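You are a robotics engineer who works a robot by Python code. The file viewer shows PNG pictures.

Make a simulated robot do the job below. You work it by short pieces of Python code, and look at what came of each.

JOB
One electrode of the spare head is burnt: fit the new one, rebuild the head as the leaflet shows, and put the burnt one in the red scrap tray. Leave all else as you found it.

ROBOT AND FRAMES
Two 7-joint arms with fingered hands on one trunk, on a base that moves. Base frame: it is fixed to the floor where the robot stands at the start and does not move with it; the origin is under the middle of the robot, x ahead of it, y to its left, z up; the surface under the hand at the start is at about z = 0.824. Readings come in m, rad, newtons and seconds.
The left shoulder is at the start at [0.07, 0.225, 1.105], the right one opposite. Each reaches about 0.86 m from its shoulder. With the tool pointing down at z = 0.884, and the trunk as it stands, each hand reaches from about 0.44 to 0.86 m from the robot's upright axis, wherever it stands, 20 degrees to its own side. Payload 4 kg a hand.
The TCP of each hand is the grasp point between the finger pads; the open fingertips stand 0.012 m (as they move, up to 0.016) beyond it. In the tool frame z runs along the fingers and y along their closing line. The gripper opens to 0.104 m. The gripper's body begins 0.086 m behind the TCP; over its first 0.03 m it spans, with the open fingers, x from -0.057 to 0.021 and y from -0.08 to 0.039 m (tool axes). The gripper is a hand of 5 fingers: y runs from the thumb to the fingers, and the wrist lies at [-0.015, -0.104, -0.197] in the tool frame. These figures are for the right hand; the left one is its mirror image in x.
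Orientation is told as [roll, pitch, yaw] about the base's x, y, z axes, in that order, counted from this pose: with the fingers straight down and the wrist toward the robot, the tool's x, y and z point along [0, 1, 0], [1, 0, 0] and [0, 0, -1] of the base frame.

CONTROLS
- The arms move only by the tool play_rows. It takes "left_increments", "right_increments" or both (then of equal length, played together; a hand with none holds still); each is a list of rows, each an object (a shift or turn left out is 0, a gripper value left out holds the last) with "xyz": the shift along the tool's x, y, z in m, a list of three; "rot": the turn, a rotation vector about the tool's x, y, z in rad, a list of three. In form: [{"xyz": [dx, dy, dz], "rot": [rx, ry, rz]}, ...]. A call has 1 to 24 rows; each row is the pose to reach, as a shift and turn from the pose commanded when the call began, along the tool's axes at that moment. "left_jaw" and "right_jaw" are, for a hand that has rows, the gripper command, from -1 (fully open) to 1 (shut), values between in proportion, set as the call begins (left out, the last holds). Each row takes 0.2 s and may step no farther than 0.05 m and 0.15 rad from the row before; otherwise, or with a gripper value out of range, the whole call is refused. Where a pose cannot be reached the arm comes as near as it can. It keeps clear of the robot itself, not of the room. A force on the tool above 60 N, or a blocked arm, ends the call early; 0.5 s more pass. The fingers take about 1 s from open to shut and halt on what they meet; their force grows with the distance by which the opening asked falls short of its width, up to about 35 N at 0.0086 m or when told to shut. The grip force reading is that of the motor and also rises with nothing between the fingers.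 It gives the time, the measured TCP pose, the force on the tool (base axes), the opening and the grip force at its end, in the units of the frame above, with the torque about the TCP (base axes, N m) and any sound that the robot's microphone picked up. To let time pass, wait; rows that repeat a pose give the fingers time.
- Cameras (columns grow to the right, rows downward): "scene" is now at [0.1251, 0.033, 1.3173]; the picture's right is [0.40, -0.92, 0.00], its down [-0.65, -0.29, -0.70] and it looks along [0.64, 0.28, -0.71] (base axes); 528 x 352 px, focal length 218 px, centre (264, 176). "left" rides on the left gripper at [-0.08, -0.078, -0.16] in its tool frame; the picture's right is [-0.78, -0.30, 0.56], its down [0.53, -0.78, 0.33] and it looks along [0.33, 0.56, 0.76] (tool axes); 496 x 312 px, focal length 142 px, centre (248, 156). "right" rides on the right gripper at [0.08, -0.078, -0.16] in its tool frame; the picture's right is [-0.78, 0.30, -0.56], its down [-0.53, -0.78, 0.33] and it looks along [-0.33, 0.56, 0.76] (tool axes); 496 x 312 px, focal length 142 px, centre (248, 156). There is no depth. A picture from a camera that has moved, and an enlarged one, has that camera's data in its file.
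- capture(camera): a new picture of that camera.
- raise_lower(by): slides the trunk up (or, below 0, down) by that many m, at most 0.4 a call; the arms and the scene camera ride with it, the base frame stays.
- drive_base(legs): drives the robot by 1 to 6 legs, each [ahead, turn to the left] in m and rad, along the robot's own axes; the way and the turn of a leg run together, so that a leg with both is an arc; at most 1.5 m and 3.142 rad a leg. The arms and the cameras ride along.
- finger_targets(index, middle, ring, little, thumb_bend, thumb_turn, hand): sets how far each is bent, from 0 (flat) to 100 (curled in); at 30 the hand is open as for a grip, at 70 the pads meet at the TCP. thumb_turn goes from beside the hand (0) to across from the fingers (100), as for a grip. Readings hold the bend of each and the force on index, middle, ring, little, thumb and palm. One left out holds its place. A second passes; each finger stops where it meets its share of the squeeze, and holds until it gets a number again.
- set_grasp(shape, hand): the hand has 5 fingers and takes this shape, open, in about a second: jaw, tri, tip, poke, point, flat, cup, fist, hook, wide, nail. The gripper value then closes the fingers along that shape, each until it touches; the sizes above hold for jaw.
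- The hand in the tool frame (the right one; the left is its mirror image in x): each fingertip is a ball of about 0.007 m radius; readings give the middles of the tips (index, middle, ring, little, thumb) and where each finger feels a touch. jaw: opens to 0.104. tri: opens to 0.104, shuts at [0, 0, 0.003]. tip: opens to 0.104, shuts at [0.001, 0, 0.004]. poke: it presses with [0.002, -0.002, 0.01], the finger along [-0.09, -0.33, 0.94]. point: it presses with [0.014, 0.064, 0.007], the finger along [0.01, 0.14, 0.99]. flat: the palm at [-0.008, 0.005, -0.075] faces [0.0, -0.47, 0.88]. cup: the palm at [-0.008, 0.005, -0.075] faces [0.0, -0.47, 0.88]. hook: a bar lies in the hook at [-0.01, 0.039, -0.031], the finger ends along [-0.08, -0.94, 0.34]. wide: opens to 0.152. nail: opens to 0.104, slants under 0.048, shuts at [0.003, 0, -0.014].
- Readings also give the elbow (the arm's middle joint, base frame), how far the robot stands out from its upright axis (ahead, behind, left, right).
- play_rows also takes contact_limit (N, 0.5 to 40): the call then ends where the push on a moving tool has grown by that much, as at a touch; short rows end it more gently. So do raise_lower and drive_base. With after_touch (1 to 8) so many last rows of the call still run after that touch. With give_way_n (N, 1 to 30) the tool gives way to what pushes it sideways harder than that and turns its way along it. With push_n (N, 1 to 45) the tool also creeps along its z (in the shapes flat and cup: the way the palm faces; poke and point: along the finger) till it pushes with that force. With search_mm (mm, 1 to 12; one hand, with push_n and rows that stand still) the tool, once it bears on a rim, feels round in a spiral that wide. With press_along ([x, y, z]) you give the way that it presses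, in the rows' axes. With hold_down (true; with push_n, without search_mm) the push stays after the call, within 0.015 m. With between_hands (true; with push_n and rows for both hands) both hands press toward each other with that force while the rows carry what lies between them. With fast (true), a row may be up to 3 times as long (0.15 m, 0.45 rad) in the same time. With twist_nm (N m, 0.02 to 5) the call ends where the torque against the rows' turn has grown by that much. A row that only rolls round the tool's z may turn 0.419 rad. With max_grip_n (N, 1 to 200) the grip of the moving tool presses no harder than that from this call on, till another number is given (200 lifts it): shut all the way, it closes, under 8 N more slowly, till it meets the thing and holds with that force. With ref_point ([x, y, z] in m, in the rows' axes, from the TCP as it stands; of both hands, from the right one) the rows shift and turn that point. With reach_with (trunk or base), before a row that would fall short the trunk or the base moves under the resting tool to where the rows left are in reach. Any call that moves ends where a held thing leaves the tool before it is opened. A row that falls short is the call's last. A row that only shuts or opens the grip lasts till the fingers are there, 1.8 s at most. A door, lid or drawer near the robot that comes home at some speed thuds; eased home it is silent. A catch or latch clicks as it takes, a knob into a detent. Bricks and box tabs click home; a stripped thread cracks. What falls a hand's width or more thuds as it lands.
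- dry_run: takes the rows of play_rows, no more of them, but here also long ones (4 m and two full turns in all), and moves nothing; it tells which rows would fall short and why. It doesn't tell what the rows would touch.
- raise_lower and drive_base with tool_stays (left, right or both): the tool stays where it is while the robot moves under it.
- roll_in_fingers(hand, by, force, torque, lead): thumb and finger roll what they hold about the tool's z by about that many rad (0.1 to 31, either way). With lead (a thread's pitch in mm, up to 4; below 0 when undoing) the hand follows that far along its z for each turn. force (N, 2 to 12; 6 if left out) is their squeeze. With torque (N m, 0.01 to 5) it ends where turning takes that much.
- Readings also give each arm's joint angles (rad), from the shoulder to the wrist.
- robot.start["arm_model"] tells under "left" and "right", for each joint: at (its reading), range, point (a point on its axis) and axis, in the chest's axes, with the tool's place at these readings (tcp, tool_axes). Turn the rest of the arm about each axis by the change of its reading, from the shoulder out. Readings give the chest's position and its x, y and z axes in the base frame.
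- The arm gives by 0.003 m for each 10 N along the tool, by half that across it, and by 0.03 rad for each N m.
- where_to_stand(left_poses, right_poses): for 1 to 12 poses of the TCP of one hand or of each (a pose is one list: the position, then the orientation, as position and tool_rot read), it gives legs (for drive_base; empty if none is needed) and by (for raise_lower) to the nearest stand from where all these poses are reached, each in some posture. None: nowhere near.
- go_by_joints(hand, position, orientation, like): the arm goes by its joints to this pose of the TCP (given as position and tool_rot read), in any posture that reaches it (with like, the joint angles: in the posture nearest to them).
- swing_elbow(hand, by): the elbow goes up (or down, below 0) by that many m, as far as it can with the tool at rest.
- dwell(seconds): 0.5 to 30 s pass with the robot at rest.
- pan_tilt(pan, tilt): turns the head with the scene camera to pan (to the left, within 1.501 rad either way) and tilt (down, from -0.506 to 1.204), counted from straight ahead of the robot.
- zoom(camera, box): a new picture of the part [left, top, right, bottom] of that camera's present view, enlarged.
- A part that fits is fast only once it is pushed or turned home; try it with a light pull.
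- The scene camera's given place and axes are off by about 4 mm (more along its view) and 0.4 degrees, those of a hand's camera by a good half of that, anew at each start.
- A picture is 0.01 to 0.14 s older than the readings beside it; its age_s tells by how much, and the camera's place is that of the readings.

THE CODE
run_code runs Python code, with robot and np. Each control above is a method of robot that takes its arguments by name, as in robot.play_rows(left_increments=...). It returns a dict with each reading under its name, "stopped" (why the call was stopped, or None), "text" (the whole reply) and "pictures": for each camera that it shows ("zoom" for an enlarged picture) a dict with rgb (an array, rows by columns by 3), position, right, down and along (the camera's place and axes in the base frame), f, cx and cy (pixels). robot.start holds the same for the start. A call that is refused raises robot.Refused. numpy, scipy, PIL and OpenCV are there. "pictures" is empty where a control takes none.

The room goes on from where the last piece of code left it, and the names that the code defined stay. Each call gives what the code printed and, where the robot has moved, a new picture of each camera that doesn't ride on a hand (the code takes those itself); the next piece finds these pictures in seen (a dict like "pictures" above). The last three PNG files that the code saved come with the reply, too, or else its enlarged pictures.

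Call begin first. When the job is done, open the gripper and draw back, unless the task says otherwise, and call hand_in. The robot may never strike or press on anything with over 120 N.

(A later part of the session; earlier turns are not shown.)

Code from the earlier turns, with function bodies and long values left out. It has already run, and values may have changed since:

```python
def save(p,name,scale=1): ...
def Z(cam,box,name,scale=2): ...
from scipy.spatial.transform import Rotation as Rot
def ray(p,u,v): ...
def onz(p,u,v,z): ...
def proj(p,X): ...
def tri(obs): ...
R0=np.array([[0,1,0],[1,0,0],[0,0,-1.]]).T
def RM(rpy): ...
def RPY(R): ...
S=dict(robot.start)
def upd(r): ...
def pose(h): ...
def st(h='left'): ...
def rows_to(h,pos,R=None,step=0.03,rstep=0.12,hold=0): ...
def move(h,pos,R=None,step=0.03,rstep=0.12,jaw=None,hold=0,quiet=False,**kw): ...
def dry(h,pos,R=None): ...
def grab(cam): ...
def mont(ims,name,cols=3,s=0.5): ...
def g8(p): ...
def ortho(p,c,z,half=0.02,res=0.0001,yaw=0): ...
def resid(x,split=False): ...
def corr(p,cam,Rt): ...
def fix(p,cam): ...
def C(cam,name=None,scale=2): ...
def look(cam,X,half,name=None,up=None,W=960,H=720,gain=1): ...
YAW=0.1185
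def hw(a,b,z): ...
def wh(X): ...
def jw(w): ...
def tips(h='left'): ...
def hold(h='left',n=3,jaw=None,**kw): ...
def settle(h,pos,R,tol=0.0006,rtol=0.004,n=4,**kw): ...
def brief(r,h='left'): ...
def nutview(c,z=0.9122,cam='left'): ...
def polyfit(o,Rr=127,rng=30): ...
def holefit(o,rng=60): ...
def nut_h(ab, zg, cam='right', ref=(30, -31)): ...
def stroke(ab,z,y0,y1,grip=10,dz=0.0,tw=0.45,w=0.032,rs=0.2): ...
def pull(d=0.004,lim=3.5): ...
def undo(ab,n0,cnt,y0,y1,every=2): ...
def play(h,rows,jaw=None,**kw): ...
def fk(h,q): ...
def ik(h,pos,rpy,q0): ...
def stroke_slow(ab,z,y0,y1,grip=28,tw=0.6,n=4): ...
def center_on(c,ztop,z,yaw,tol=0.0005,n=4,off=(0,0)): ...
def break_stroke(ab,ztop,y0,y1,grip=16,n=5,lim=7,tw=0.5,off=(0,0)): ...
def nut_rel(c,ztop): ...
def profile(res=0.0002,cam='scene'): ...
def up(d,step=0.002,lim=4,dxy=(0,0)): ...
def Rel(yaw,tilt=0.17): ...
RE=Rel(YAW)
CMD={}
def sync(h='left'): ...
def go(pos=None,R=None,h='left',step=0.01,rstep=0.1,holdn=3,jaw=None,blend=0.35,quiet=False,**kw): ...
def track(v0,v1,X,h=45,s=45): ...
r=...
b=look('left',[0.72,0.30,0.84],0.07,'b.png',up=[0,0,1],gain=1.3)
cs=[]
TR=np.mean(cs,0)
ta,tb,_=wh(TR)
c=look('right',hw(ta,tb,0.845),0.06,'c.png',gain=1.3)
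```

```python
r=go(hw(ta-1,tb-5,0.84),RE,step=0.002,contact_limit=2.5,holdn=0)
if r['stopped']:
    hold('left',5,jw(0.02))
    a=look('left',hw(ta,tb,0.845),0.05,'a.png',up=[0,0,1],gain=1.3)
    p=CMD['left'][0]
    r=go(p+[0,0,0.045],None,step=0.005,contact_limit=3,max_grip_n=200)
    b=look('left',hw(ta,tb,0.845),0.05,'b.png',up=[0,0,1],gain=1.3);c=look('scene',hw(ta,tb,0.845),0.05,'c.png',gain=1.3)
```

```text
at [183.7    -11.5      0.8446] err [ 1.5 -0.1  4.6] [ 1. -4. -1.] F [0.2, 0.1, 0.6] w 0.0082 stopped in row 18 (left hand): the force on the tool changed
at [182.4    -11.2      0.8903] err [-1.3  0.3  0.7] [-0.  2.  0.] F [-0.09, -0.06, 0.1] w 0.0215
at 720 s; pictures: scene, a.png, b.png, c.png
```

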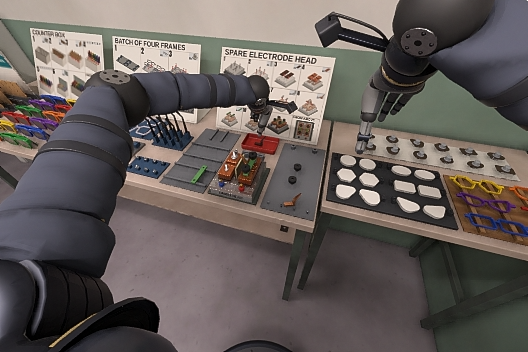

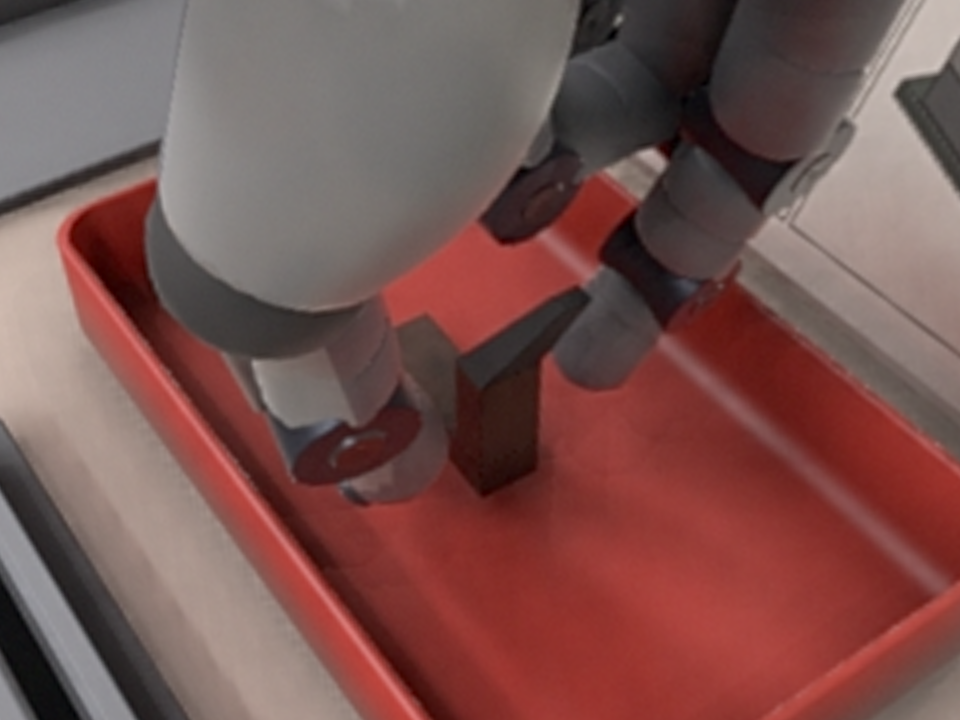

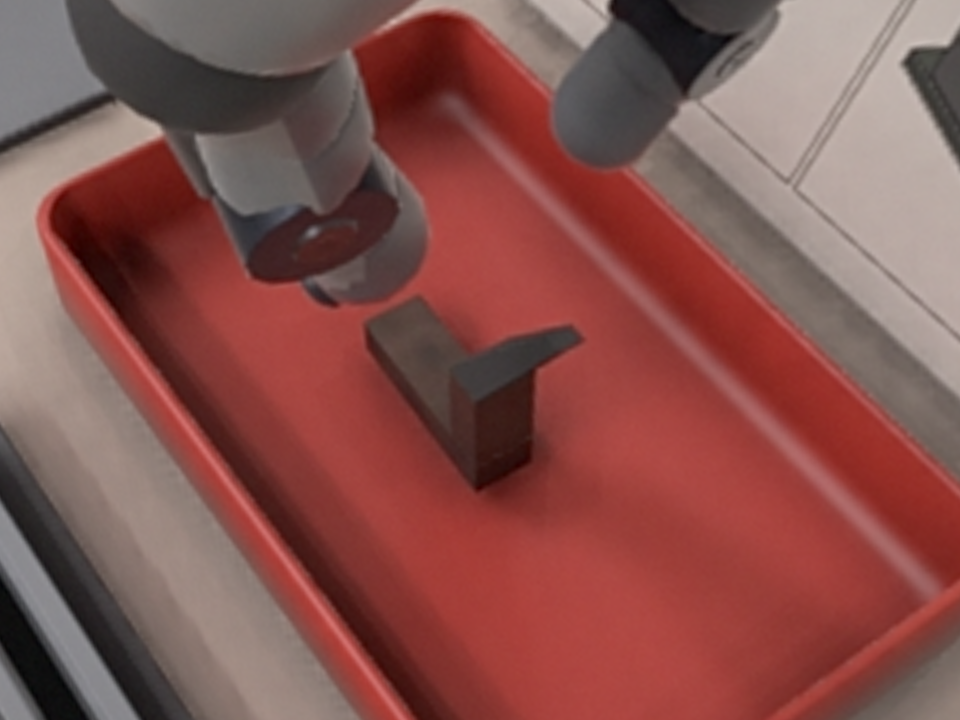

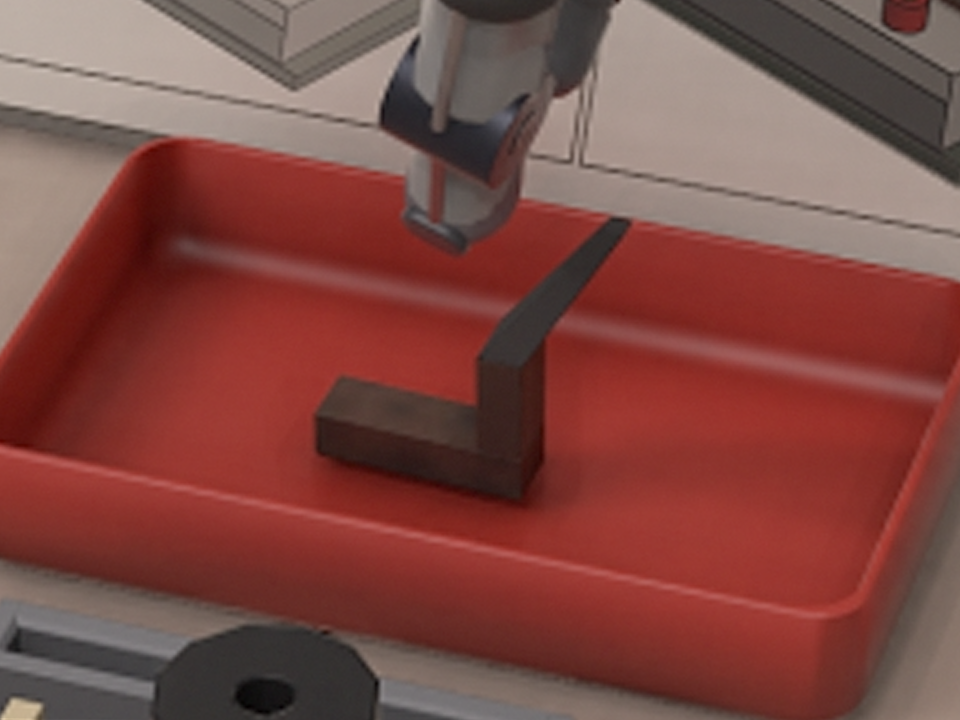

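```python
go(hw(ta-10,tb,0.98),Rel(YAW,0.0),step=0.02)
EN=np.array([0.508,0.112,0.84])
e1=look('right',EN,0.035,'a.png',up=[1,0,0],gain=1.3);e2=look('scene',EN,0.035,'b.png',gain=1.3)
sync('right');print(dry('right',[0.46,-0.30,1.10],[0,0,0]).split('\n')[0])
go([0.46,-0.30,1.10],[0,0,0],h='right',step=0.03)
go([0.57,0.19,0.98],[0,0,0],step=0.025);print(S['left_joint angles'])
e3=look('left',EN,0.035,'c.png',up=[1,0,0],gain=1.3)
```

```text
at [173.8     -5.6      0.9782] err [ 0.6  0.8 -1.8] [-5.  2. -1.] F [-0.26, 0.04, 0.21] w 0.0215 
every row is in reach
at [-151.1    -580.3       1.0993] err [-1.1 -1.6 -0.7] [-0. -1. -3.] F [-0.17, -0.24, -0.15] w 0.1035 
at [  15.5    -107.3       0.9818] err [-1.7 -2.1  1.8] [-3.  1.  2.] F [-0.01, -0.27, 0.12] w 0.0215 
[1.974, 0.841, -1.908, 1.929, 1.215, -1.157, 1.194]
at 727 s; pictures: scene, a.png, b.png, c.png
```

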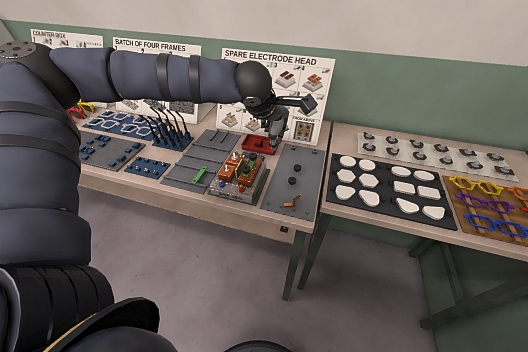

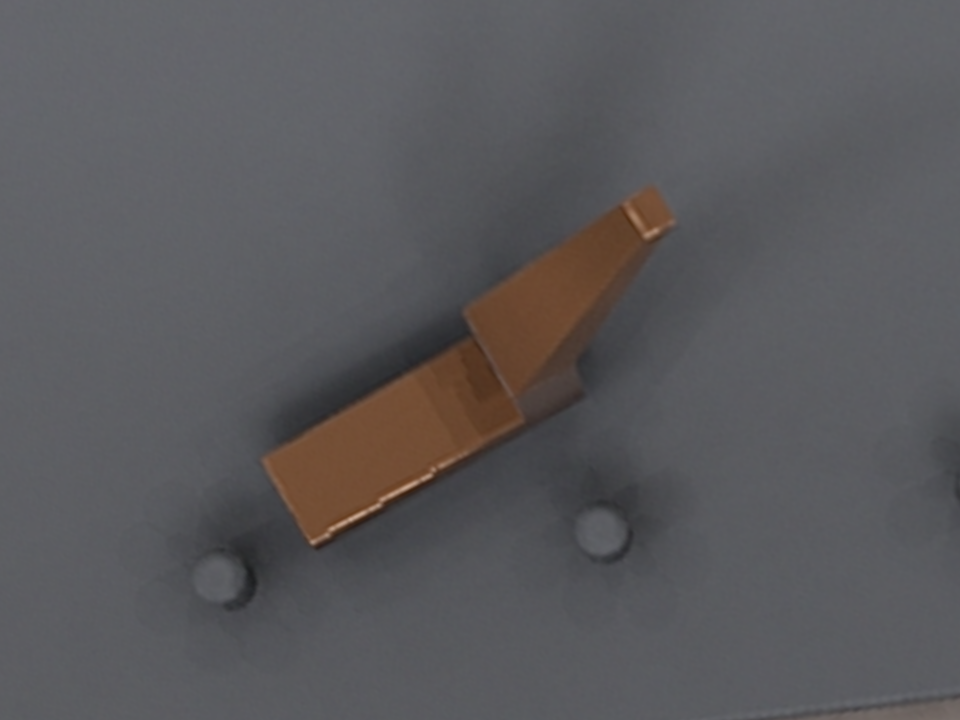

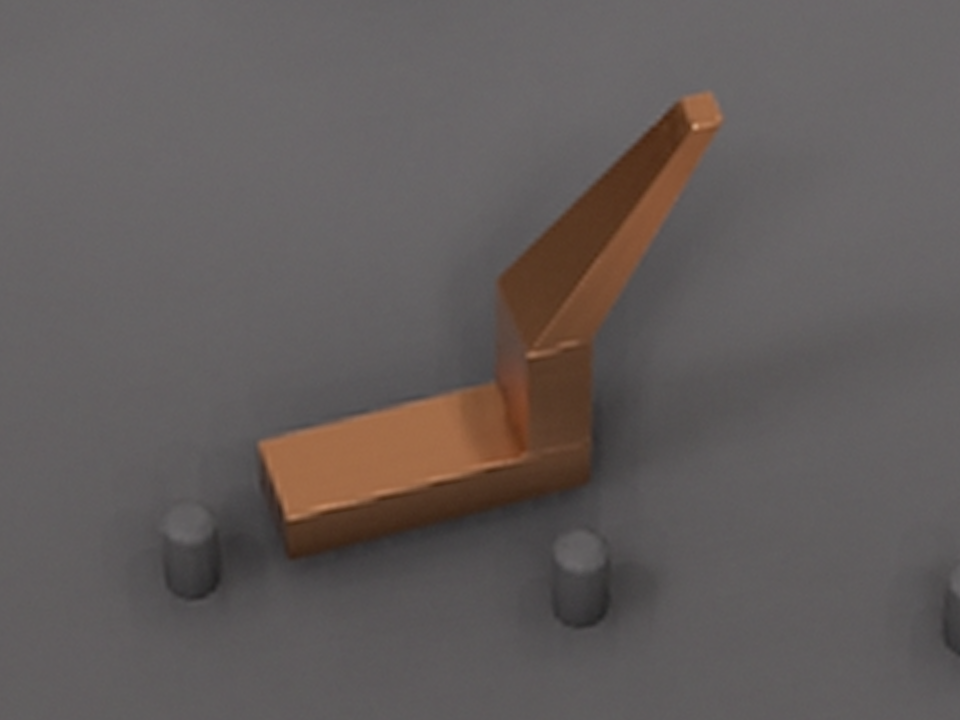

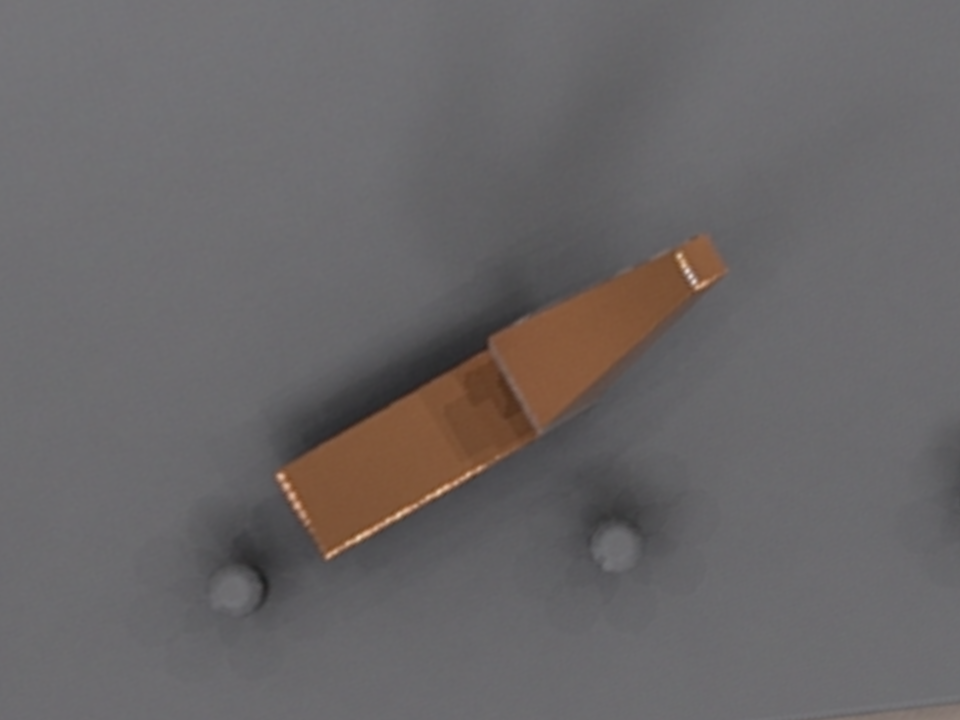

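```python
E={}
for n,pa,pb,pc in [('footFL',(315,545),(288,518),(326,557)),('footBL',(263,461),(259,442),(277,474)),('shFL',(514,395),(528,355),(540,429)),('shBL',(465,310),(497,282),(489,341)),('tip',(649,212),(702,110),(702,262)),('peg',(600,529),(580,549),(616,546))]:
    X,res=tri([(e1,*pa),(e2,*pb),(e3,*pc)]);E[n]=X;print(n,X,res)
zf=0.8325
A=onz(e3,326,557,zf);B=onz(e3,538,434,zf);A2=onz(e3,277,474,zf);B2=onz(e3,489,351,zf)
d=(B-A+B2-A2);yawE=np.arctan2(d[1],d[0])+np.pi/2;print('yaw',yawE,A,A2,B,B2)
A=onz(e1,315,545,zf);B=onz(e1,523,420,zf);A2=onz(e1,263,461,zf);B2=onz(e1,474,337,zf)
d=(B-A+B2-A2);print('yaw',np.arctan2(d[1],d[0])+np.pi/2,A,A2,B,B2)
print(onz(e2,292,557,0.826),onz(e2,589,483,0.826),onz(e2,581,612,0.826))
```

```text
footFL [0.4897 0.1277 0.8344] [0.0014 0.0007 0.0009]
footBL [0.498  0.1326 0.8347] [0.0016 0.0008 0.001 ]
shFL [0.5019 0.1067 0.8502] [0.0017 0.0008 0.0011]
shBL [0.5102 0.1115 0.85  ] [0.0016 0.0008 0.0011]
tip [0.5151 0.093  0.8741] [0.0016 0.0007 0.001 ]
peg [0.4908 0.0993 0.8358] [0.0016 0.0008 0.001 ]
yaw 0.5255899725028828 [0.4889 0.1274 0.8325] [0.4971 0.1323 0.8325] [0.5011 0.1063 0.8325] [0.5094 0.1112 0.8325]
yaw 0.5317158142456584 [0.4909 0.1289 0.8325] [0.4993 0.1341 0.8325] [0.5031 0.1083 0.8325] [0.5114 0.1131 0.8325]
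[0.491  0.1272 0.826 ] [0.506  0.1006 0.826 ] [0.4904 0.0982 0.826 ]
at 727 s; pictures: none, as the robot has not moved
```

```python
def Rel2(yaw,tilt=0.17,pit=0.07): return Rot.from_euler('z',yaw).as_matrix()@Rot.from_euler('y',-pit).as_matrix()@Rot.from_euler('x',tilt).as_matrix()@R0
yE=0.527;RN=Rel2(yE)
T=np.array([[-0.0004,0.0092,0.0037],[-0.0003,-0.0095,0.0022]]);print(T@RN.T)
UC=np.array([0.5070,0.1060,0.8455]);GN=UC-(T@RN.T).mean(0);print(GN)
print(dry('left',GN,RN).split('\n')[0])
go(GN+[0,0,0.10],RN,step=0.02,jaw=jw(0.018));go(GN+[0,0,0.025],RN,step=0.01,contact_limit=3);print(S['left_joint angles'],S['left_elbow'],S['left_fingertips'])
a=look('left',UC,0.035,'a.png',up=[0,0,1],gain=1.3);b=look('scene',UC,0.035,'b.png',gain=1.3)
```

```text
[[ 0.008   0.0049 -0.0031]
 [-0.0081 -0.0046 -0.0029]]
[0.507  0.1058 0.8485]
every row is in reach
at [ -54.6    -182.7       0.9481] err [ 0.7 -1.4 -0.4] [-2.  2.  5.] F [-0.11, -0.02, -0.04] w 0.0206 
at [ -54.3    -180.        0.8763] err [1.  1.2 2.8] [-2.  2.  5.] F [0.26, 0.07, 0.21] w 0.0206 
[1.831, 0.325, -2.039, 1.927, 1.14, -1.634, 2.107] [0.3778, 0.3125, 1.1953] [[-0.0001, 0.0168, 0.0037], [0.0097, -0.0033, -0.047], [0.0246, -0.0073, -0.0555], [0.0362, -0.0074, -0.0606], [0.0006, -0.0167, 0.0035]]
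at 733 s; pictures: scene, a.png, b.png
```

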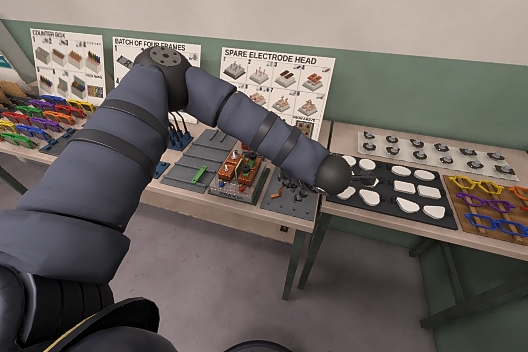

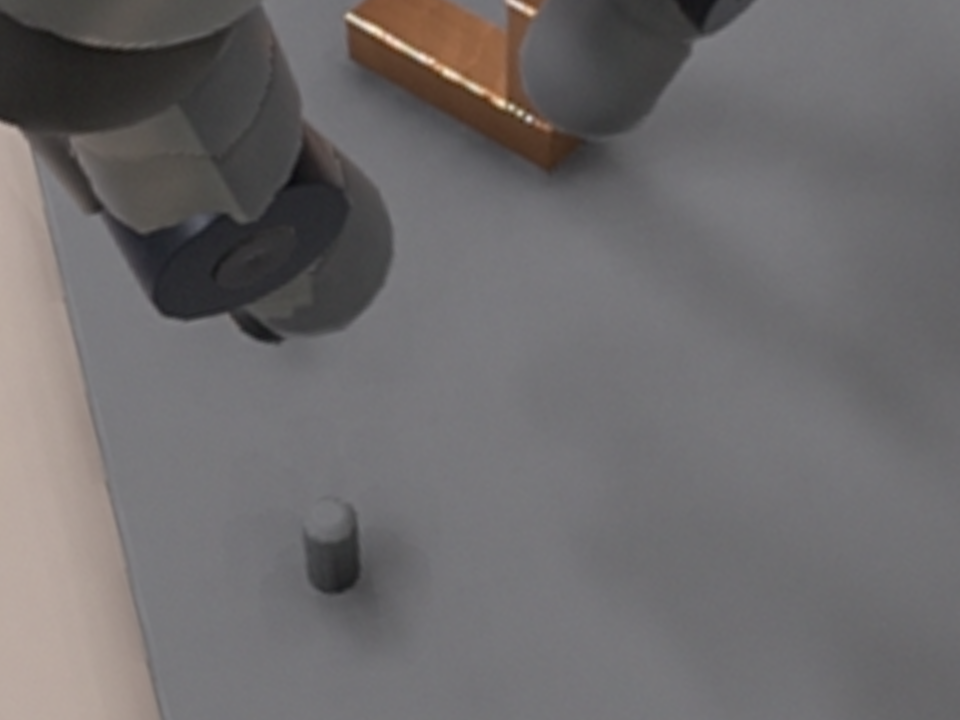

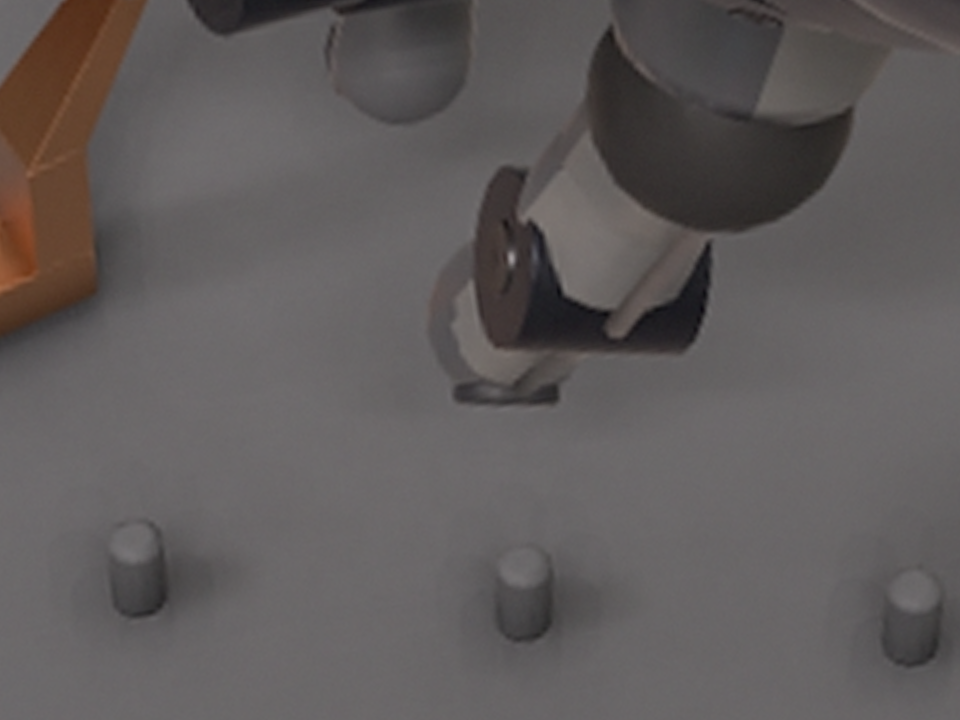

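```python
r=upd(robot.dwell(seconds=0.5));brief(r);print(S['left_joint angles'],S['chest position'],S['robot x, y, heading'])
print(pose('left')[0],CMD['left'][0],GN)
a=look('scene',[0.53,0.16,0.84],0.11,'a.png',gain=1.3)
b=look('left',[0.52,0.15,0.84],0.07,'b.png',up=[0,0,1],gain=1.3)
c=look('right',[0.52,0.15,0.85],0.10,'c.png',gain=1.3)
```

```text
time: 733.7
left_position: [0.5078, 0.1072, 0.8763]
left_tool_rot: [0.169, -0.067, 0.532]
left_wrist_force: [0.2, -0.2, -0.1]
left_mean force: [-0.21, -0.26, 0.17]
left_moment: [-0.03, -0.02, 0.02]
left_gripper_width: 0.0206
left_grip_force: 0.0
left_finger forces: [0.0, 0.0, 0.0, 0.1, 0.0, 0.0]
left_fingertips: [[-0.0001, 0.0168, 0.0037], [0.0097, -0.0033, -0.047], [0.0246, -0.0073, -0.0555], [0.0362, -0.0074, -0.0606], [0.0006, -0.0167, 0.0035]]
[1.831, 0.325, -2.039, 1.927, 1.14, -1.634, 2.107] [0.0001, -0.0002, 1.1214] [0.0018, -0.0018, -0.003]
[0.5078 0.1072 0.8763] [0.5073 0.1063 0.8745] [0.507  0.1058 0.8485]
at 734 s; pictures: scene, a.png, b.png, c.png
```

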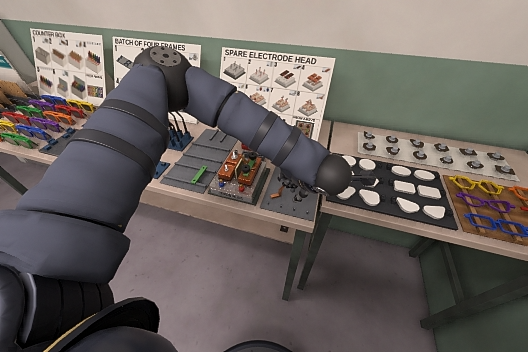

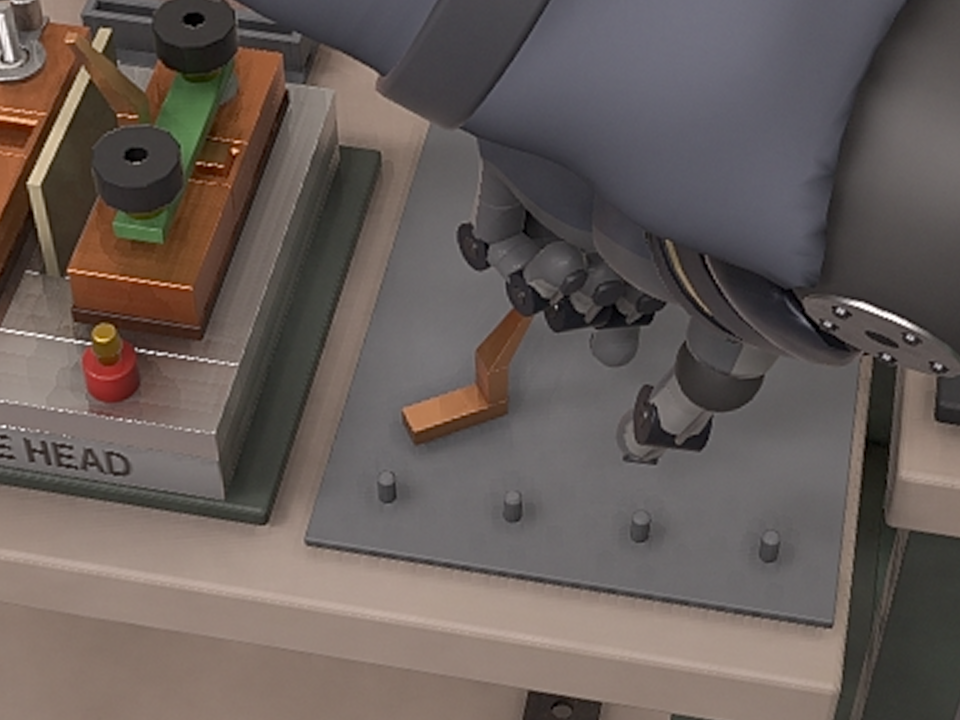

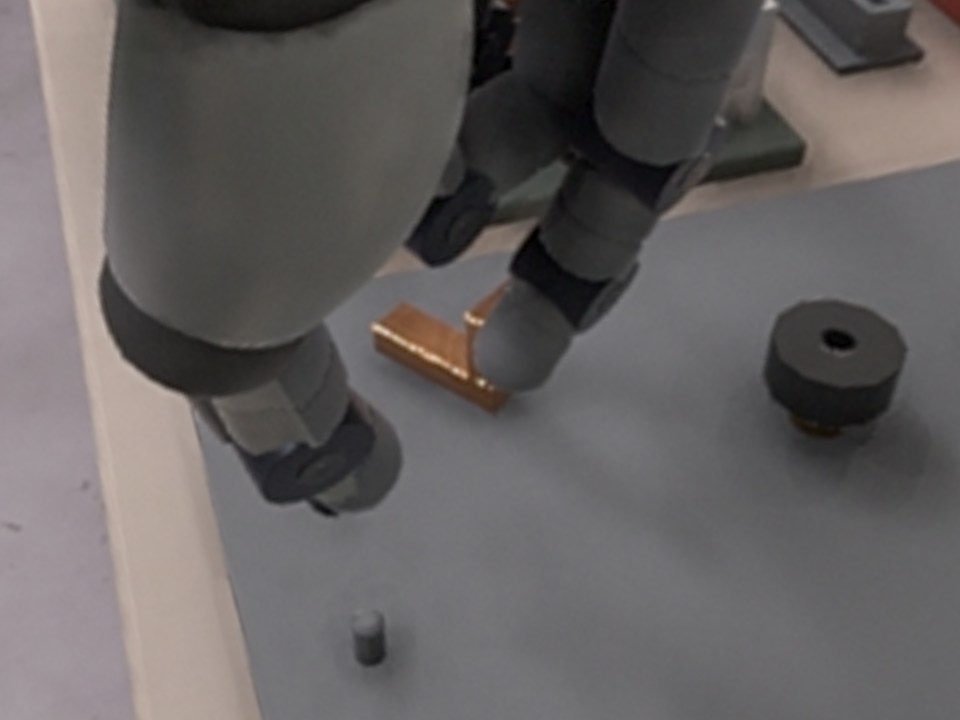

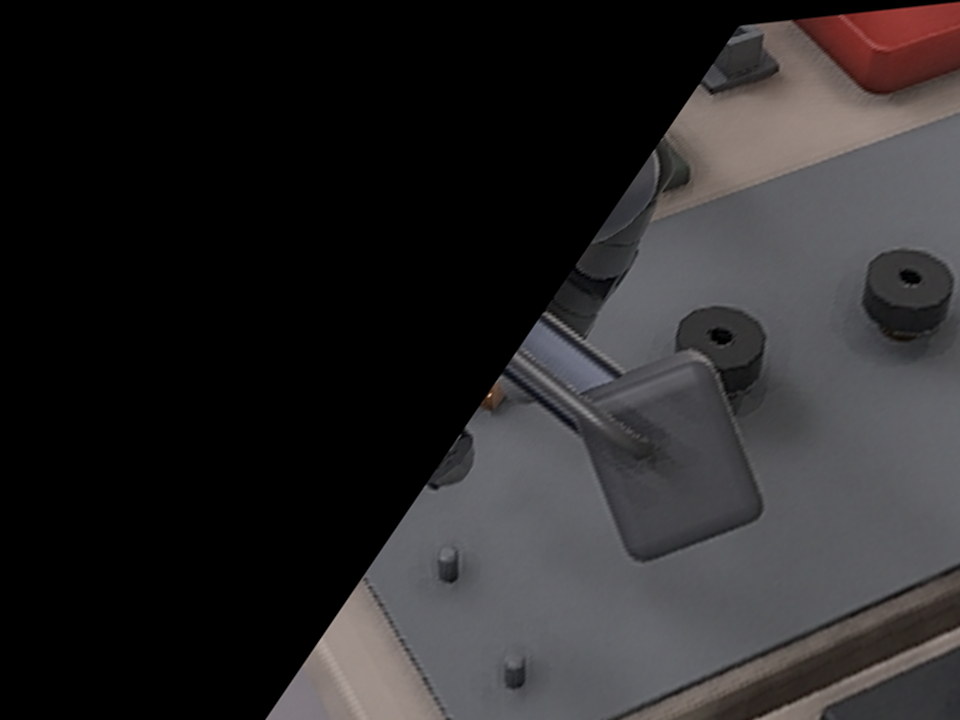

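```python
go(GN+[0,0,0.12],RN,step=0.012,contact_limit=3)
go([0.575,0.23,0.98],[0,0,0],step=0.02);print(S['left_joint angles'])
EN=np.array([0.512,0.155,0.84])
e3=look('left',EN,0.035,'a.png',up=[1,0,0],gain=1.3);e2=look('scene',EN,0.035,'b.png',gain=1.3)
hs=look('scene',hw(0,0,0.89),0.07,'c.png')
for ab in[(-30,-31),(30,-31)]:
    c_=hw(*ab,0.9124);print(ab,holefit(ortho(hs,c_,0.9124,0.013)))
```

```text
at [ -55.4    -181.7       0.9686] err [-0.1 -0.4  0.1] [-2.  2.  5.] F [-0.03, 0.07, 0.04] w 0.0206 
at [ 26.4    -66.2      0.9798] err [-0.5 -0.1 -0.2] [ 1. -3. -3.] F [0.18, -0.33, 0.16] w 0.0206 
[1.993, 0.935, -1.93, 1.908, 1.237, -1.117, 1.075]
(-30, -31) (21.553504943847656, 0.0001, 0.0)
(30, -31) (22.277484893798828, 0.0, 0.0)
at 741 s; pictures: scene, a.png, b.png, c.png
```

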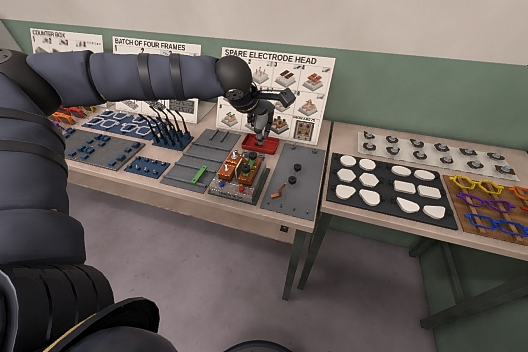

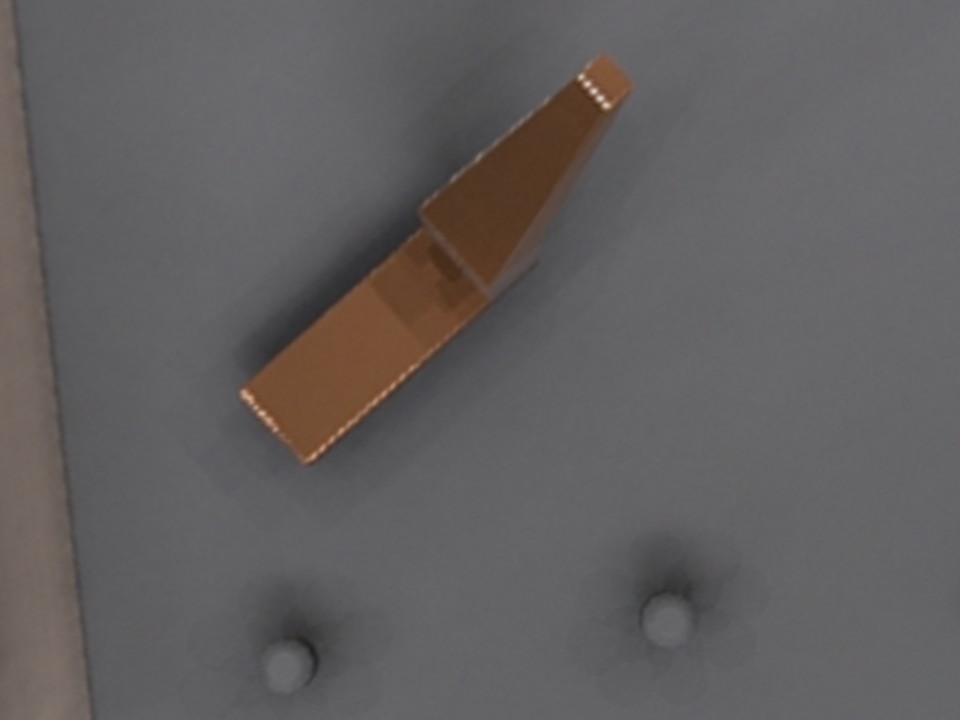

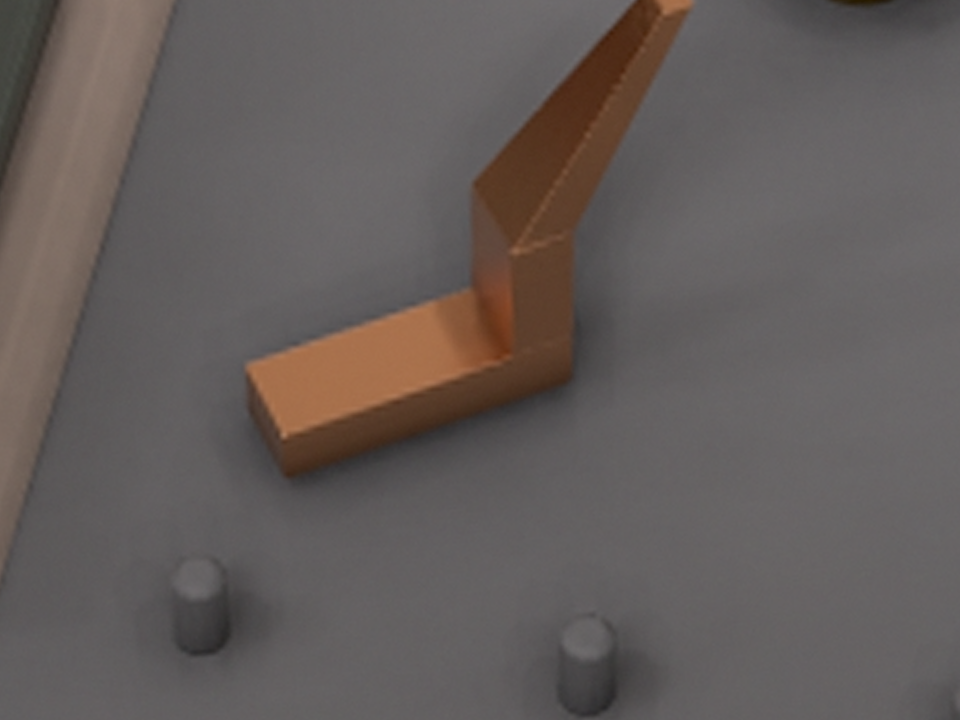

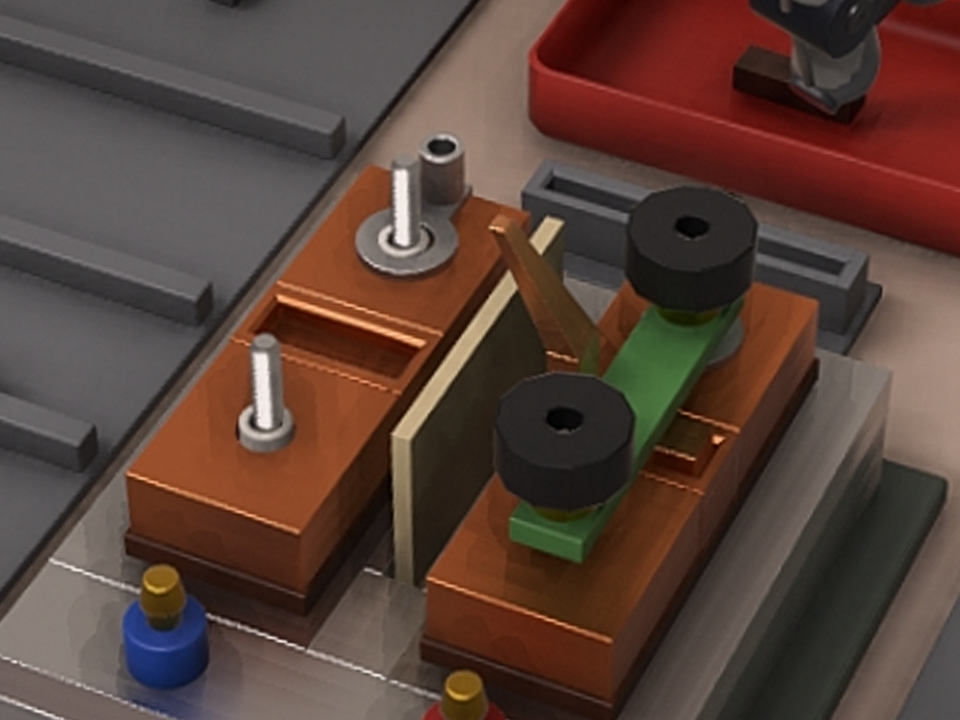

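```python
for n,pb,pc in [('footFL',(282,437),(307,462)),('footBL',(246,366),(241,393)),('shFL',(514,251),(488,291)),('shBL',(473,184),(420,212)),('peg',(587,636),(667,620))]:
    X,res=tri([(e2,*pb),(e3,*pc)]);E[n]=X;print(n,X,res)
zf=0.833
A=onz(e3,307,462,zf);B=onz(e3,490,301,zf);A2=onz(e3,241,393,zf);B2=onz(e3,424,229,zf)
d=(B-A+B2-A2);yE=np.arctan2(d[1],d[0])+np.pi/2;print('yaw',yE,A,A2,B,B2)
d/=np.linalg.norm(d)
UC=(onz(e3,488,291,0.849)+onz(e3,420,212,0.849))/2+d*0.0033;UC[2]=0.8435;print(UC,(A+A2)/2+d*0.0277)
RN=Rel2(yE);GN=UC-(T@RN.T).mean(0)
print(dry('left',GN,RN).split('\n')[0])
go(GN+[0,0,0.10],RN,step=0.02,jaw=jw(0.018))
a=look('left',UC+[0,0,0.01],0.04,'a.png',up=[0,0,1],gain=1.3)
go(GN+[0,0,0.045],RN,step=0.008,contact_limit=3);print(S['left_joint angles'],S['left_elbow'])
b=look('left',UC,0.035,'b.png',up=[0,0,1],gain=1.3);c=look('scene',UC,0.035,'c.png',gain=1.3)
```

```text
footFL [0.5023 0.1723 0.833 ] [0.0001 0.0001]
footBL [0.5092 0.1786 0.8336] [0.0003 0.0003]
shFL [0.518  0.1538 0.85  ] [0.0003 0.0003]
shBL [0.5256 0.1603 0.8494] [0.0002 0.0002]
peg [0.4867 0.1365 0.8348] [0.0002 0.0002]
yaw 0.7268306999917852 [0.5023 0.1723 0.833 ] [0.5091 0.1789 0.833 ] [0.5183 0.1541 0.833 ] [0.5255 0.1607 0.833 ]
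[0.524  0.1548 0.8435] [0.5241 0.1549 0.833 ]
every row is in reach
at [ -33.3    -135.6       0.9476] err [-0.6 -0.8  1.1] [ 1. -1. -3.] F [-0.15, 0.19, 0.03] w 0.0206 
at [ -31.5    -134.3       0.8906] err [ 1.1  0.5 -0.9] [-1.  0. -7.] F [-0.23, 0.14, -0.12] w 0.0206 
[1.848, 0.415, -2.032, 1.873, 1.194, -1.691, 2.119] [0.3702, 0.3406, 1.1991]
at 746 s; pictures: scene, a.png, b.png, c.png
```

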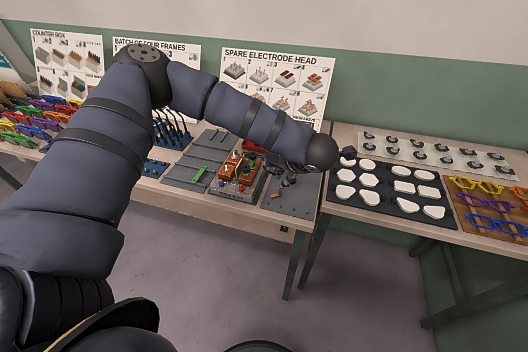

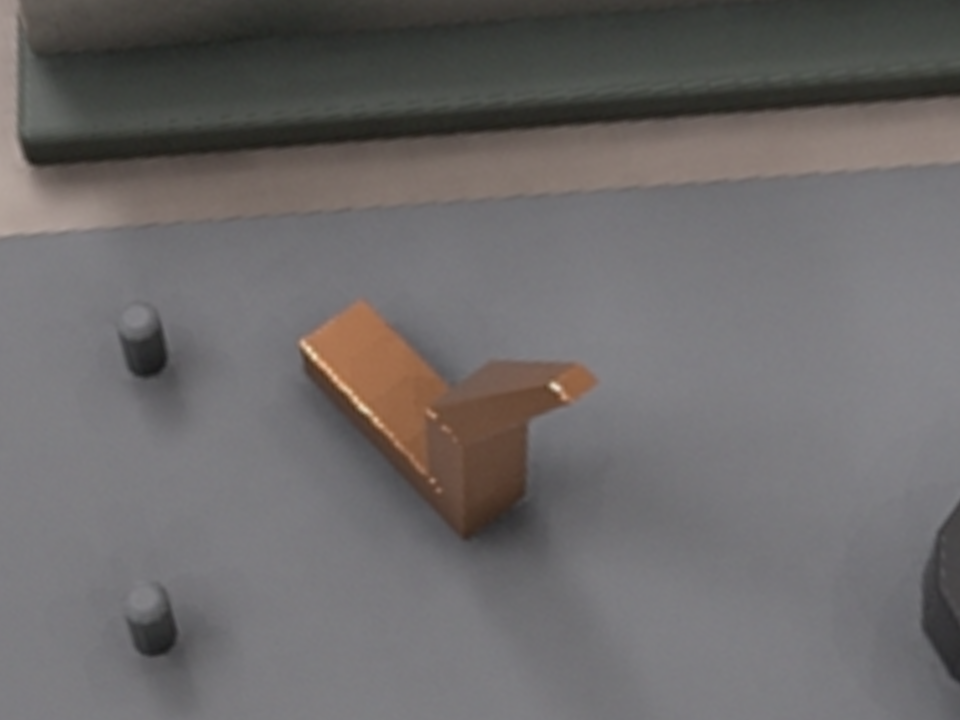

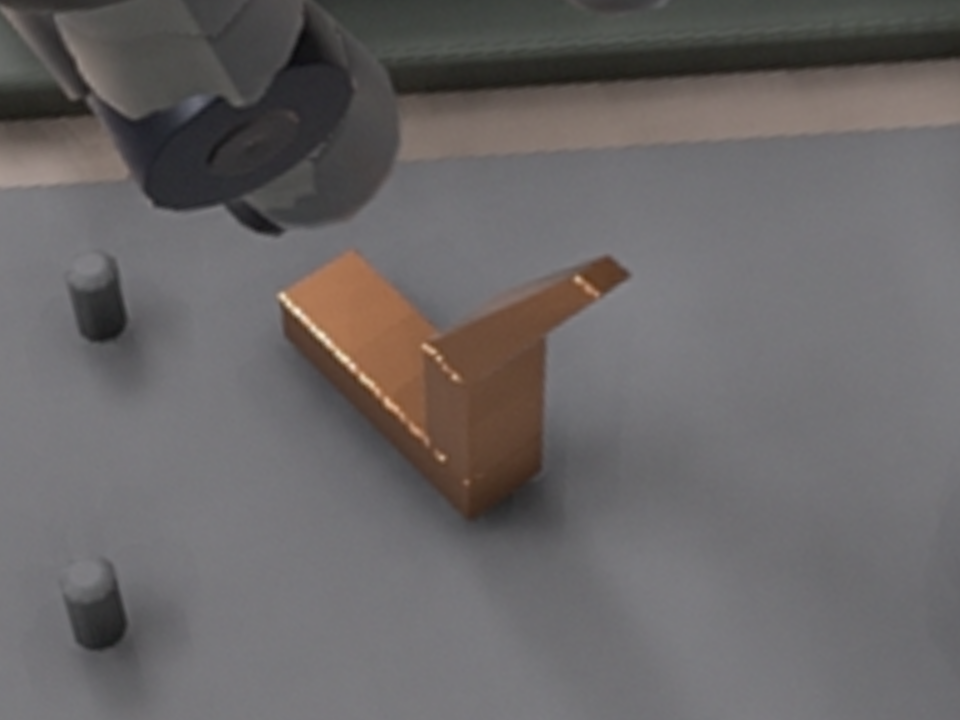

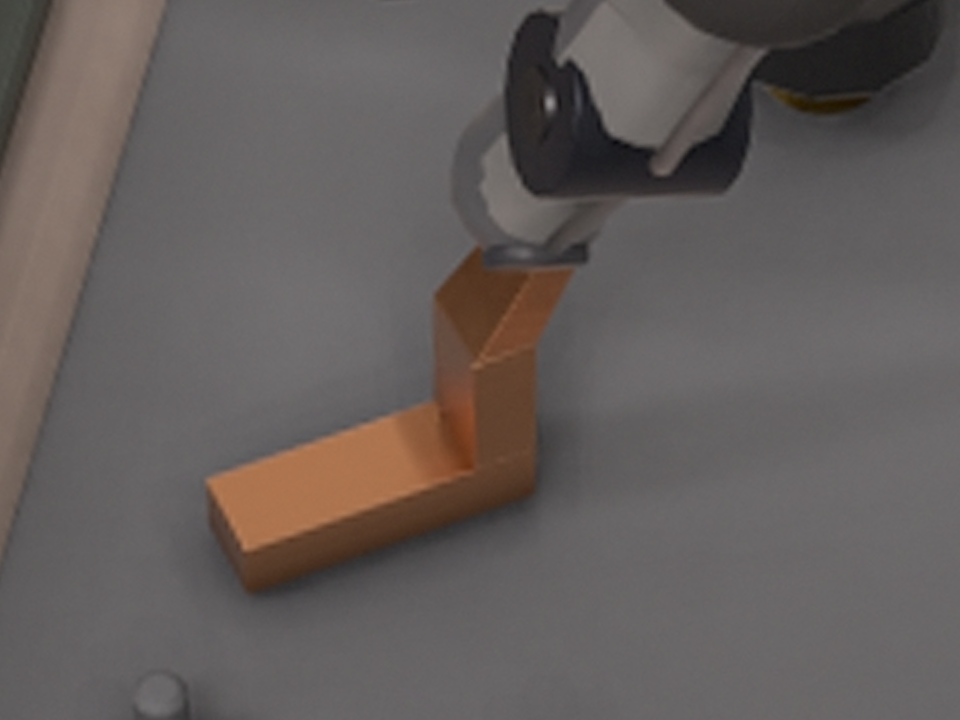

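```python
RzE=Rot.from_euler('z',yE).as_matrix();O_=np.array([UC[0],UC[1],0.826])
for n,pb,pc in [('footFtop',(279,296),(243,550)),('footBtop',(354,250),(207,482)),('footFbot',(284,335),(248,592)),('heelF',(472,520),(535,491)),('shFL',(424,346),(475,365)),('shFR',(467,385),(535,346))]:
    X,res=tri([(b,*pb),(c,*pc)]);print(n,(RzE.T@(X-O_)*1000).round(1),res)
for n,pa,pb in [('tipFL',(549,383),(575,278)),('tipFR',(569,403),(600,297)),('tipBR',(598,381),(631,273)),('tipBL',(578,362),(608,255))]:
    print(n,(RzE.T@(onz(b,*pb,0.8732)-O_)*1000).round(1),(RzE.T@(onz(a,*pa,0.8732)-O_)*1000).round(1))
r=go(GN+[0,0,0.012],RN,step=0.004,contact_limit=2.5,holdn=2)
r=go(GN,RN,step=0.003,contact_limit=2.5,holdn=2)
print((RzE.T@(tips()[[0,4]]-O_).T*1000).T.round(1))
b=look('left',UC,0.03,'b.png',up=[0,0,1],gain=1.3);c=look('scene',UC,0.03,'c.png',gain=1.3)
```

```text
footFtop [-4.7 26.9  6.3] [0.0007 0.0007]
footBtop [ 5.1 26.8  6.1] [0.0004 0.0004]
footFbot [-4.8 26.7 -0.2] [0.0006 0.0006]
heelF [-4.4 -4.4 -0.6] [0.0005 0.0005]
shFL [-4.7  2.3 22.2] [0.0006 0.0006]
shFR [-4.7 -4.  22.2] [0.0004 0.0004]
tipFL [ -2.8 -15.7  47.2] [ -4.2 -15.8  47.2]
tipFR [ -2.5 -18.5  47.2] [ -4.2 -18.8  47.2]
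tipBR [  1.2 -18.3  47.2] [ -0.3 -18.8  47.2]
tipBL [  1.  -15.6  47.2] [ -0.4 -15.8  47.2]
at [ -33.1    -135.        0.8592] err [-0.5 -0.2  0.7] [-1.  1.  3.] F [0.29, 0.26, -0.04] w 0.0206 
at [ -33.1   -133.8      0.847] err [-0.4  1.   0.5] [-1. -1.  4.] F [-0.08, -0.08, -0.06] w 0.0206 
[[ 17.2   1.5  18.5]
 [-16.3   2.   16.5]]
at 750 s; pictures: scene, b.png, c.png
```

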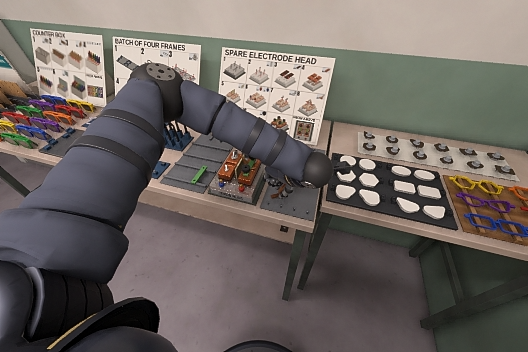

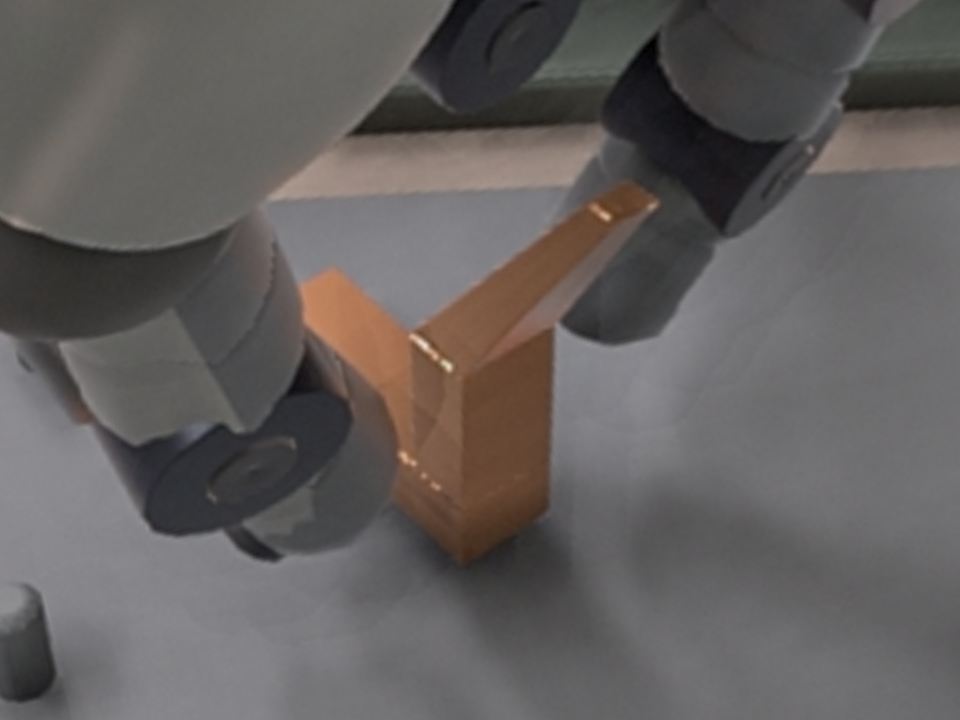

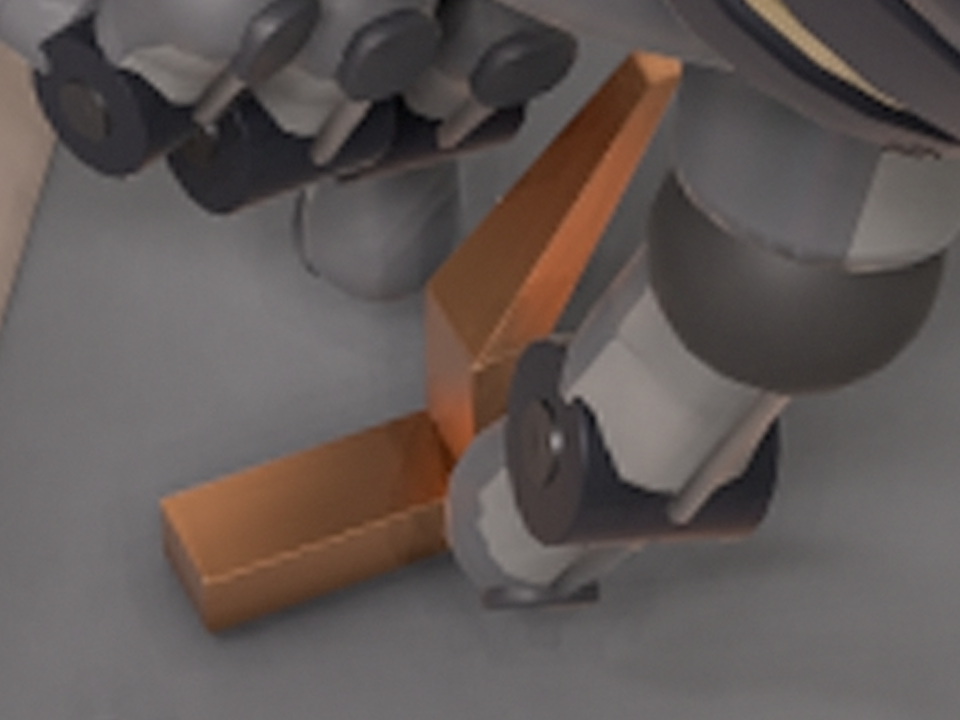

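```python
def loc(X): return (RzE.T@(X-O_)*1000).round(1)
print(loc(onz(b,411,335,0.8485)),loc(onz(b,457,374,0.8485)),loc(onz(b,466,566,0.826)),loc(onz(b,549,513,0.826)))
go(CMD['left'][0]+RzE@np.array([0,-0.0018,-0.0005]),RN,blend=0)
print([loc(t) for t in tips()[[0,4]]])
b=look('left',UC,0.03,'b.png',up=[0,0,1],gain=1.3)
```

```text
[-5.7  1.9 22.5] [-5.6 -3.9 22.5] [-5.8 -5.2  0. ] [ 3.7 -5.1  0. ]
at [ -32.     -135.9       0.8453] err [-0.2  0.1 -0.9] [-1. -1.  4.] F [0.23, -0.05, -0.04] w 0.0206 
[array([16.9, -0.8, 16.8]), array([-16.6,  -0.3,  14.8])]
at 751 s; pictures: scene, b.png
```

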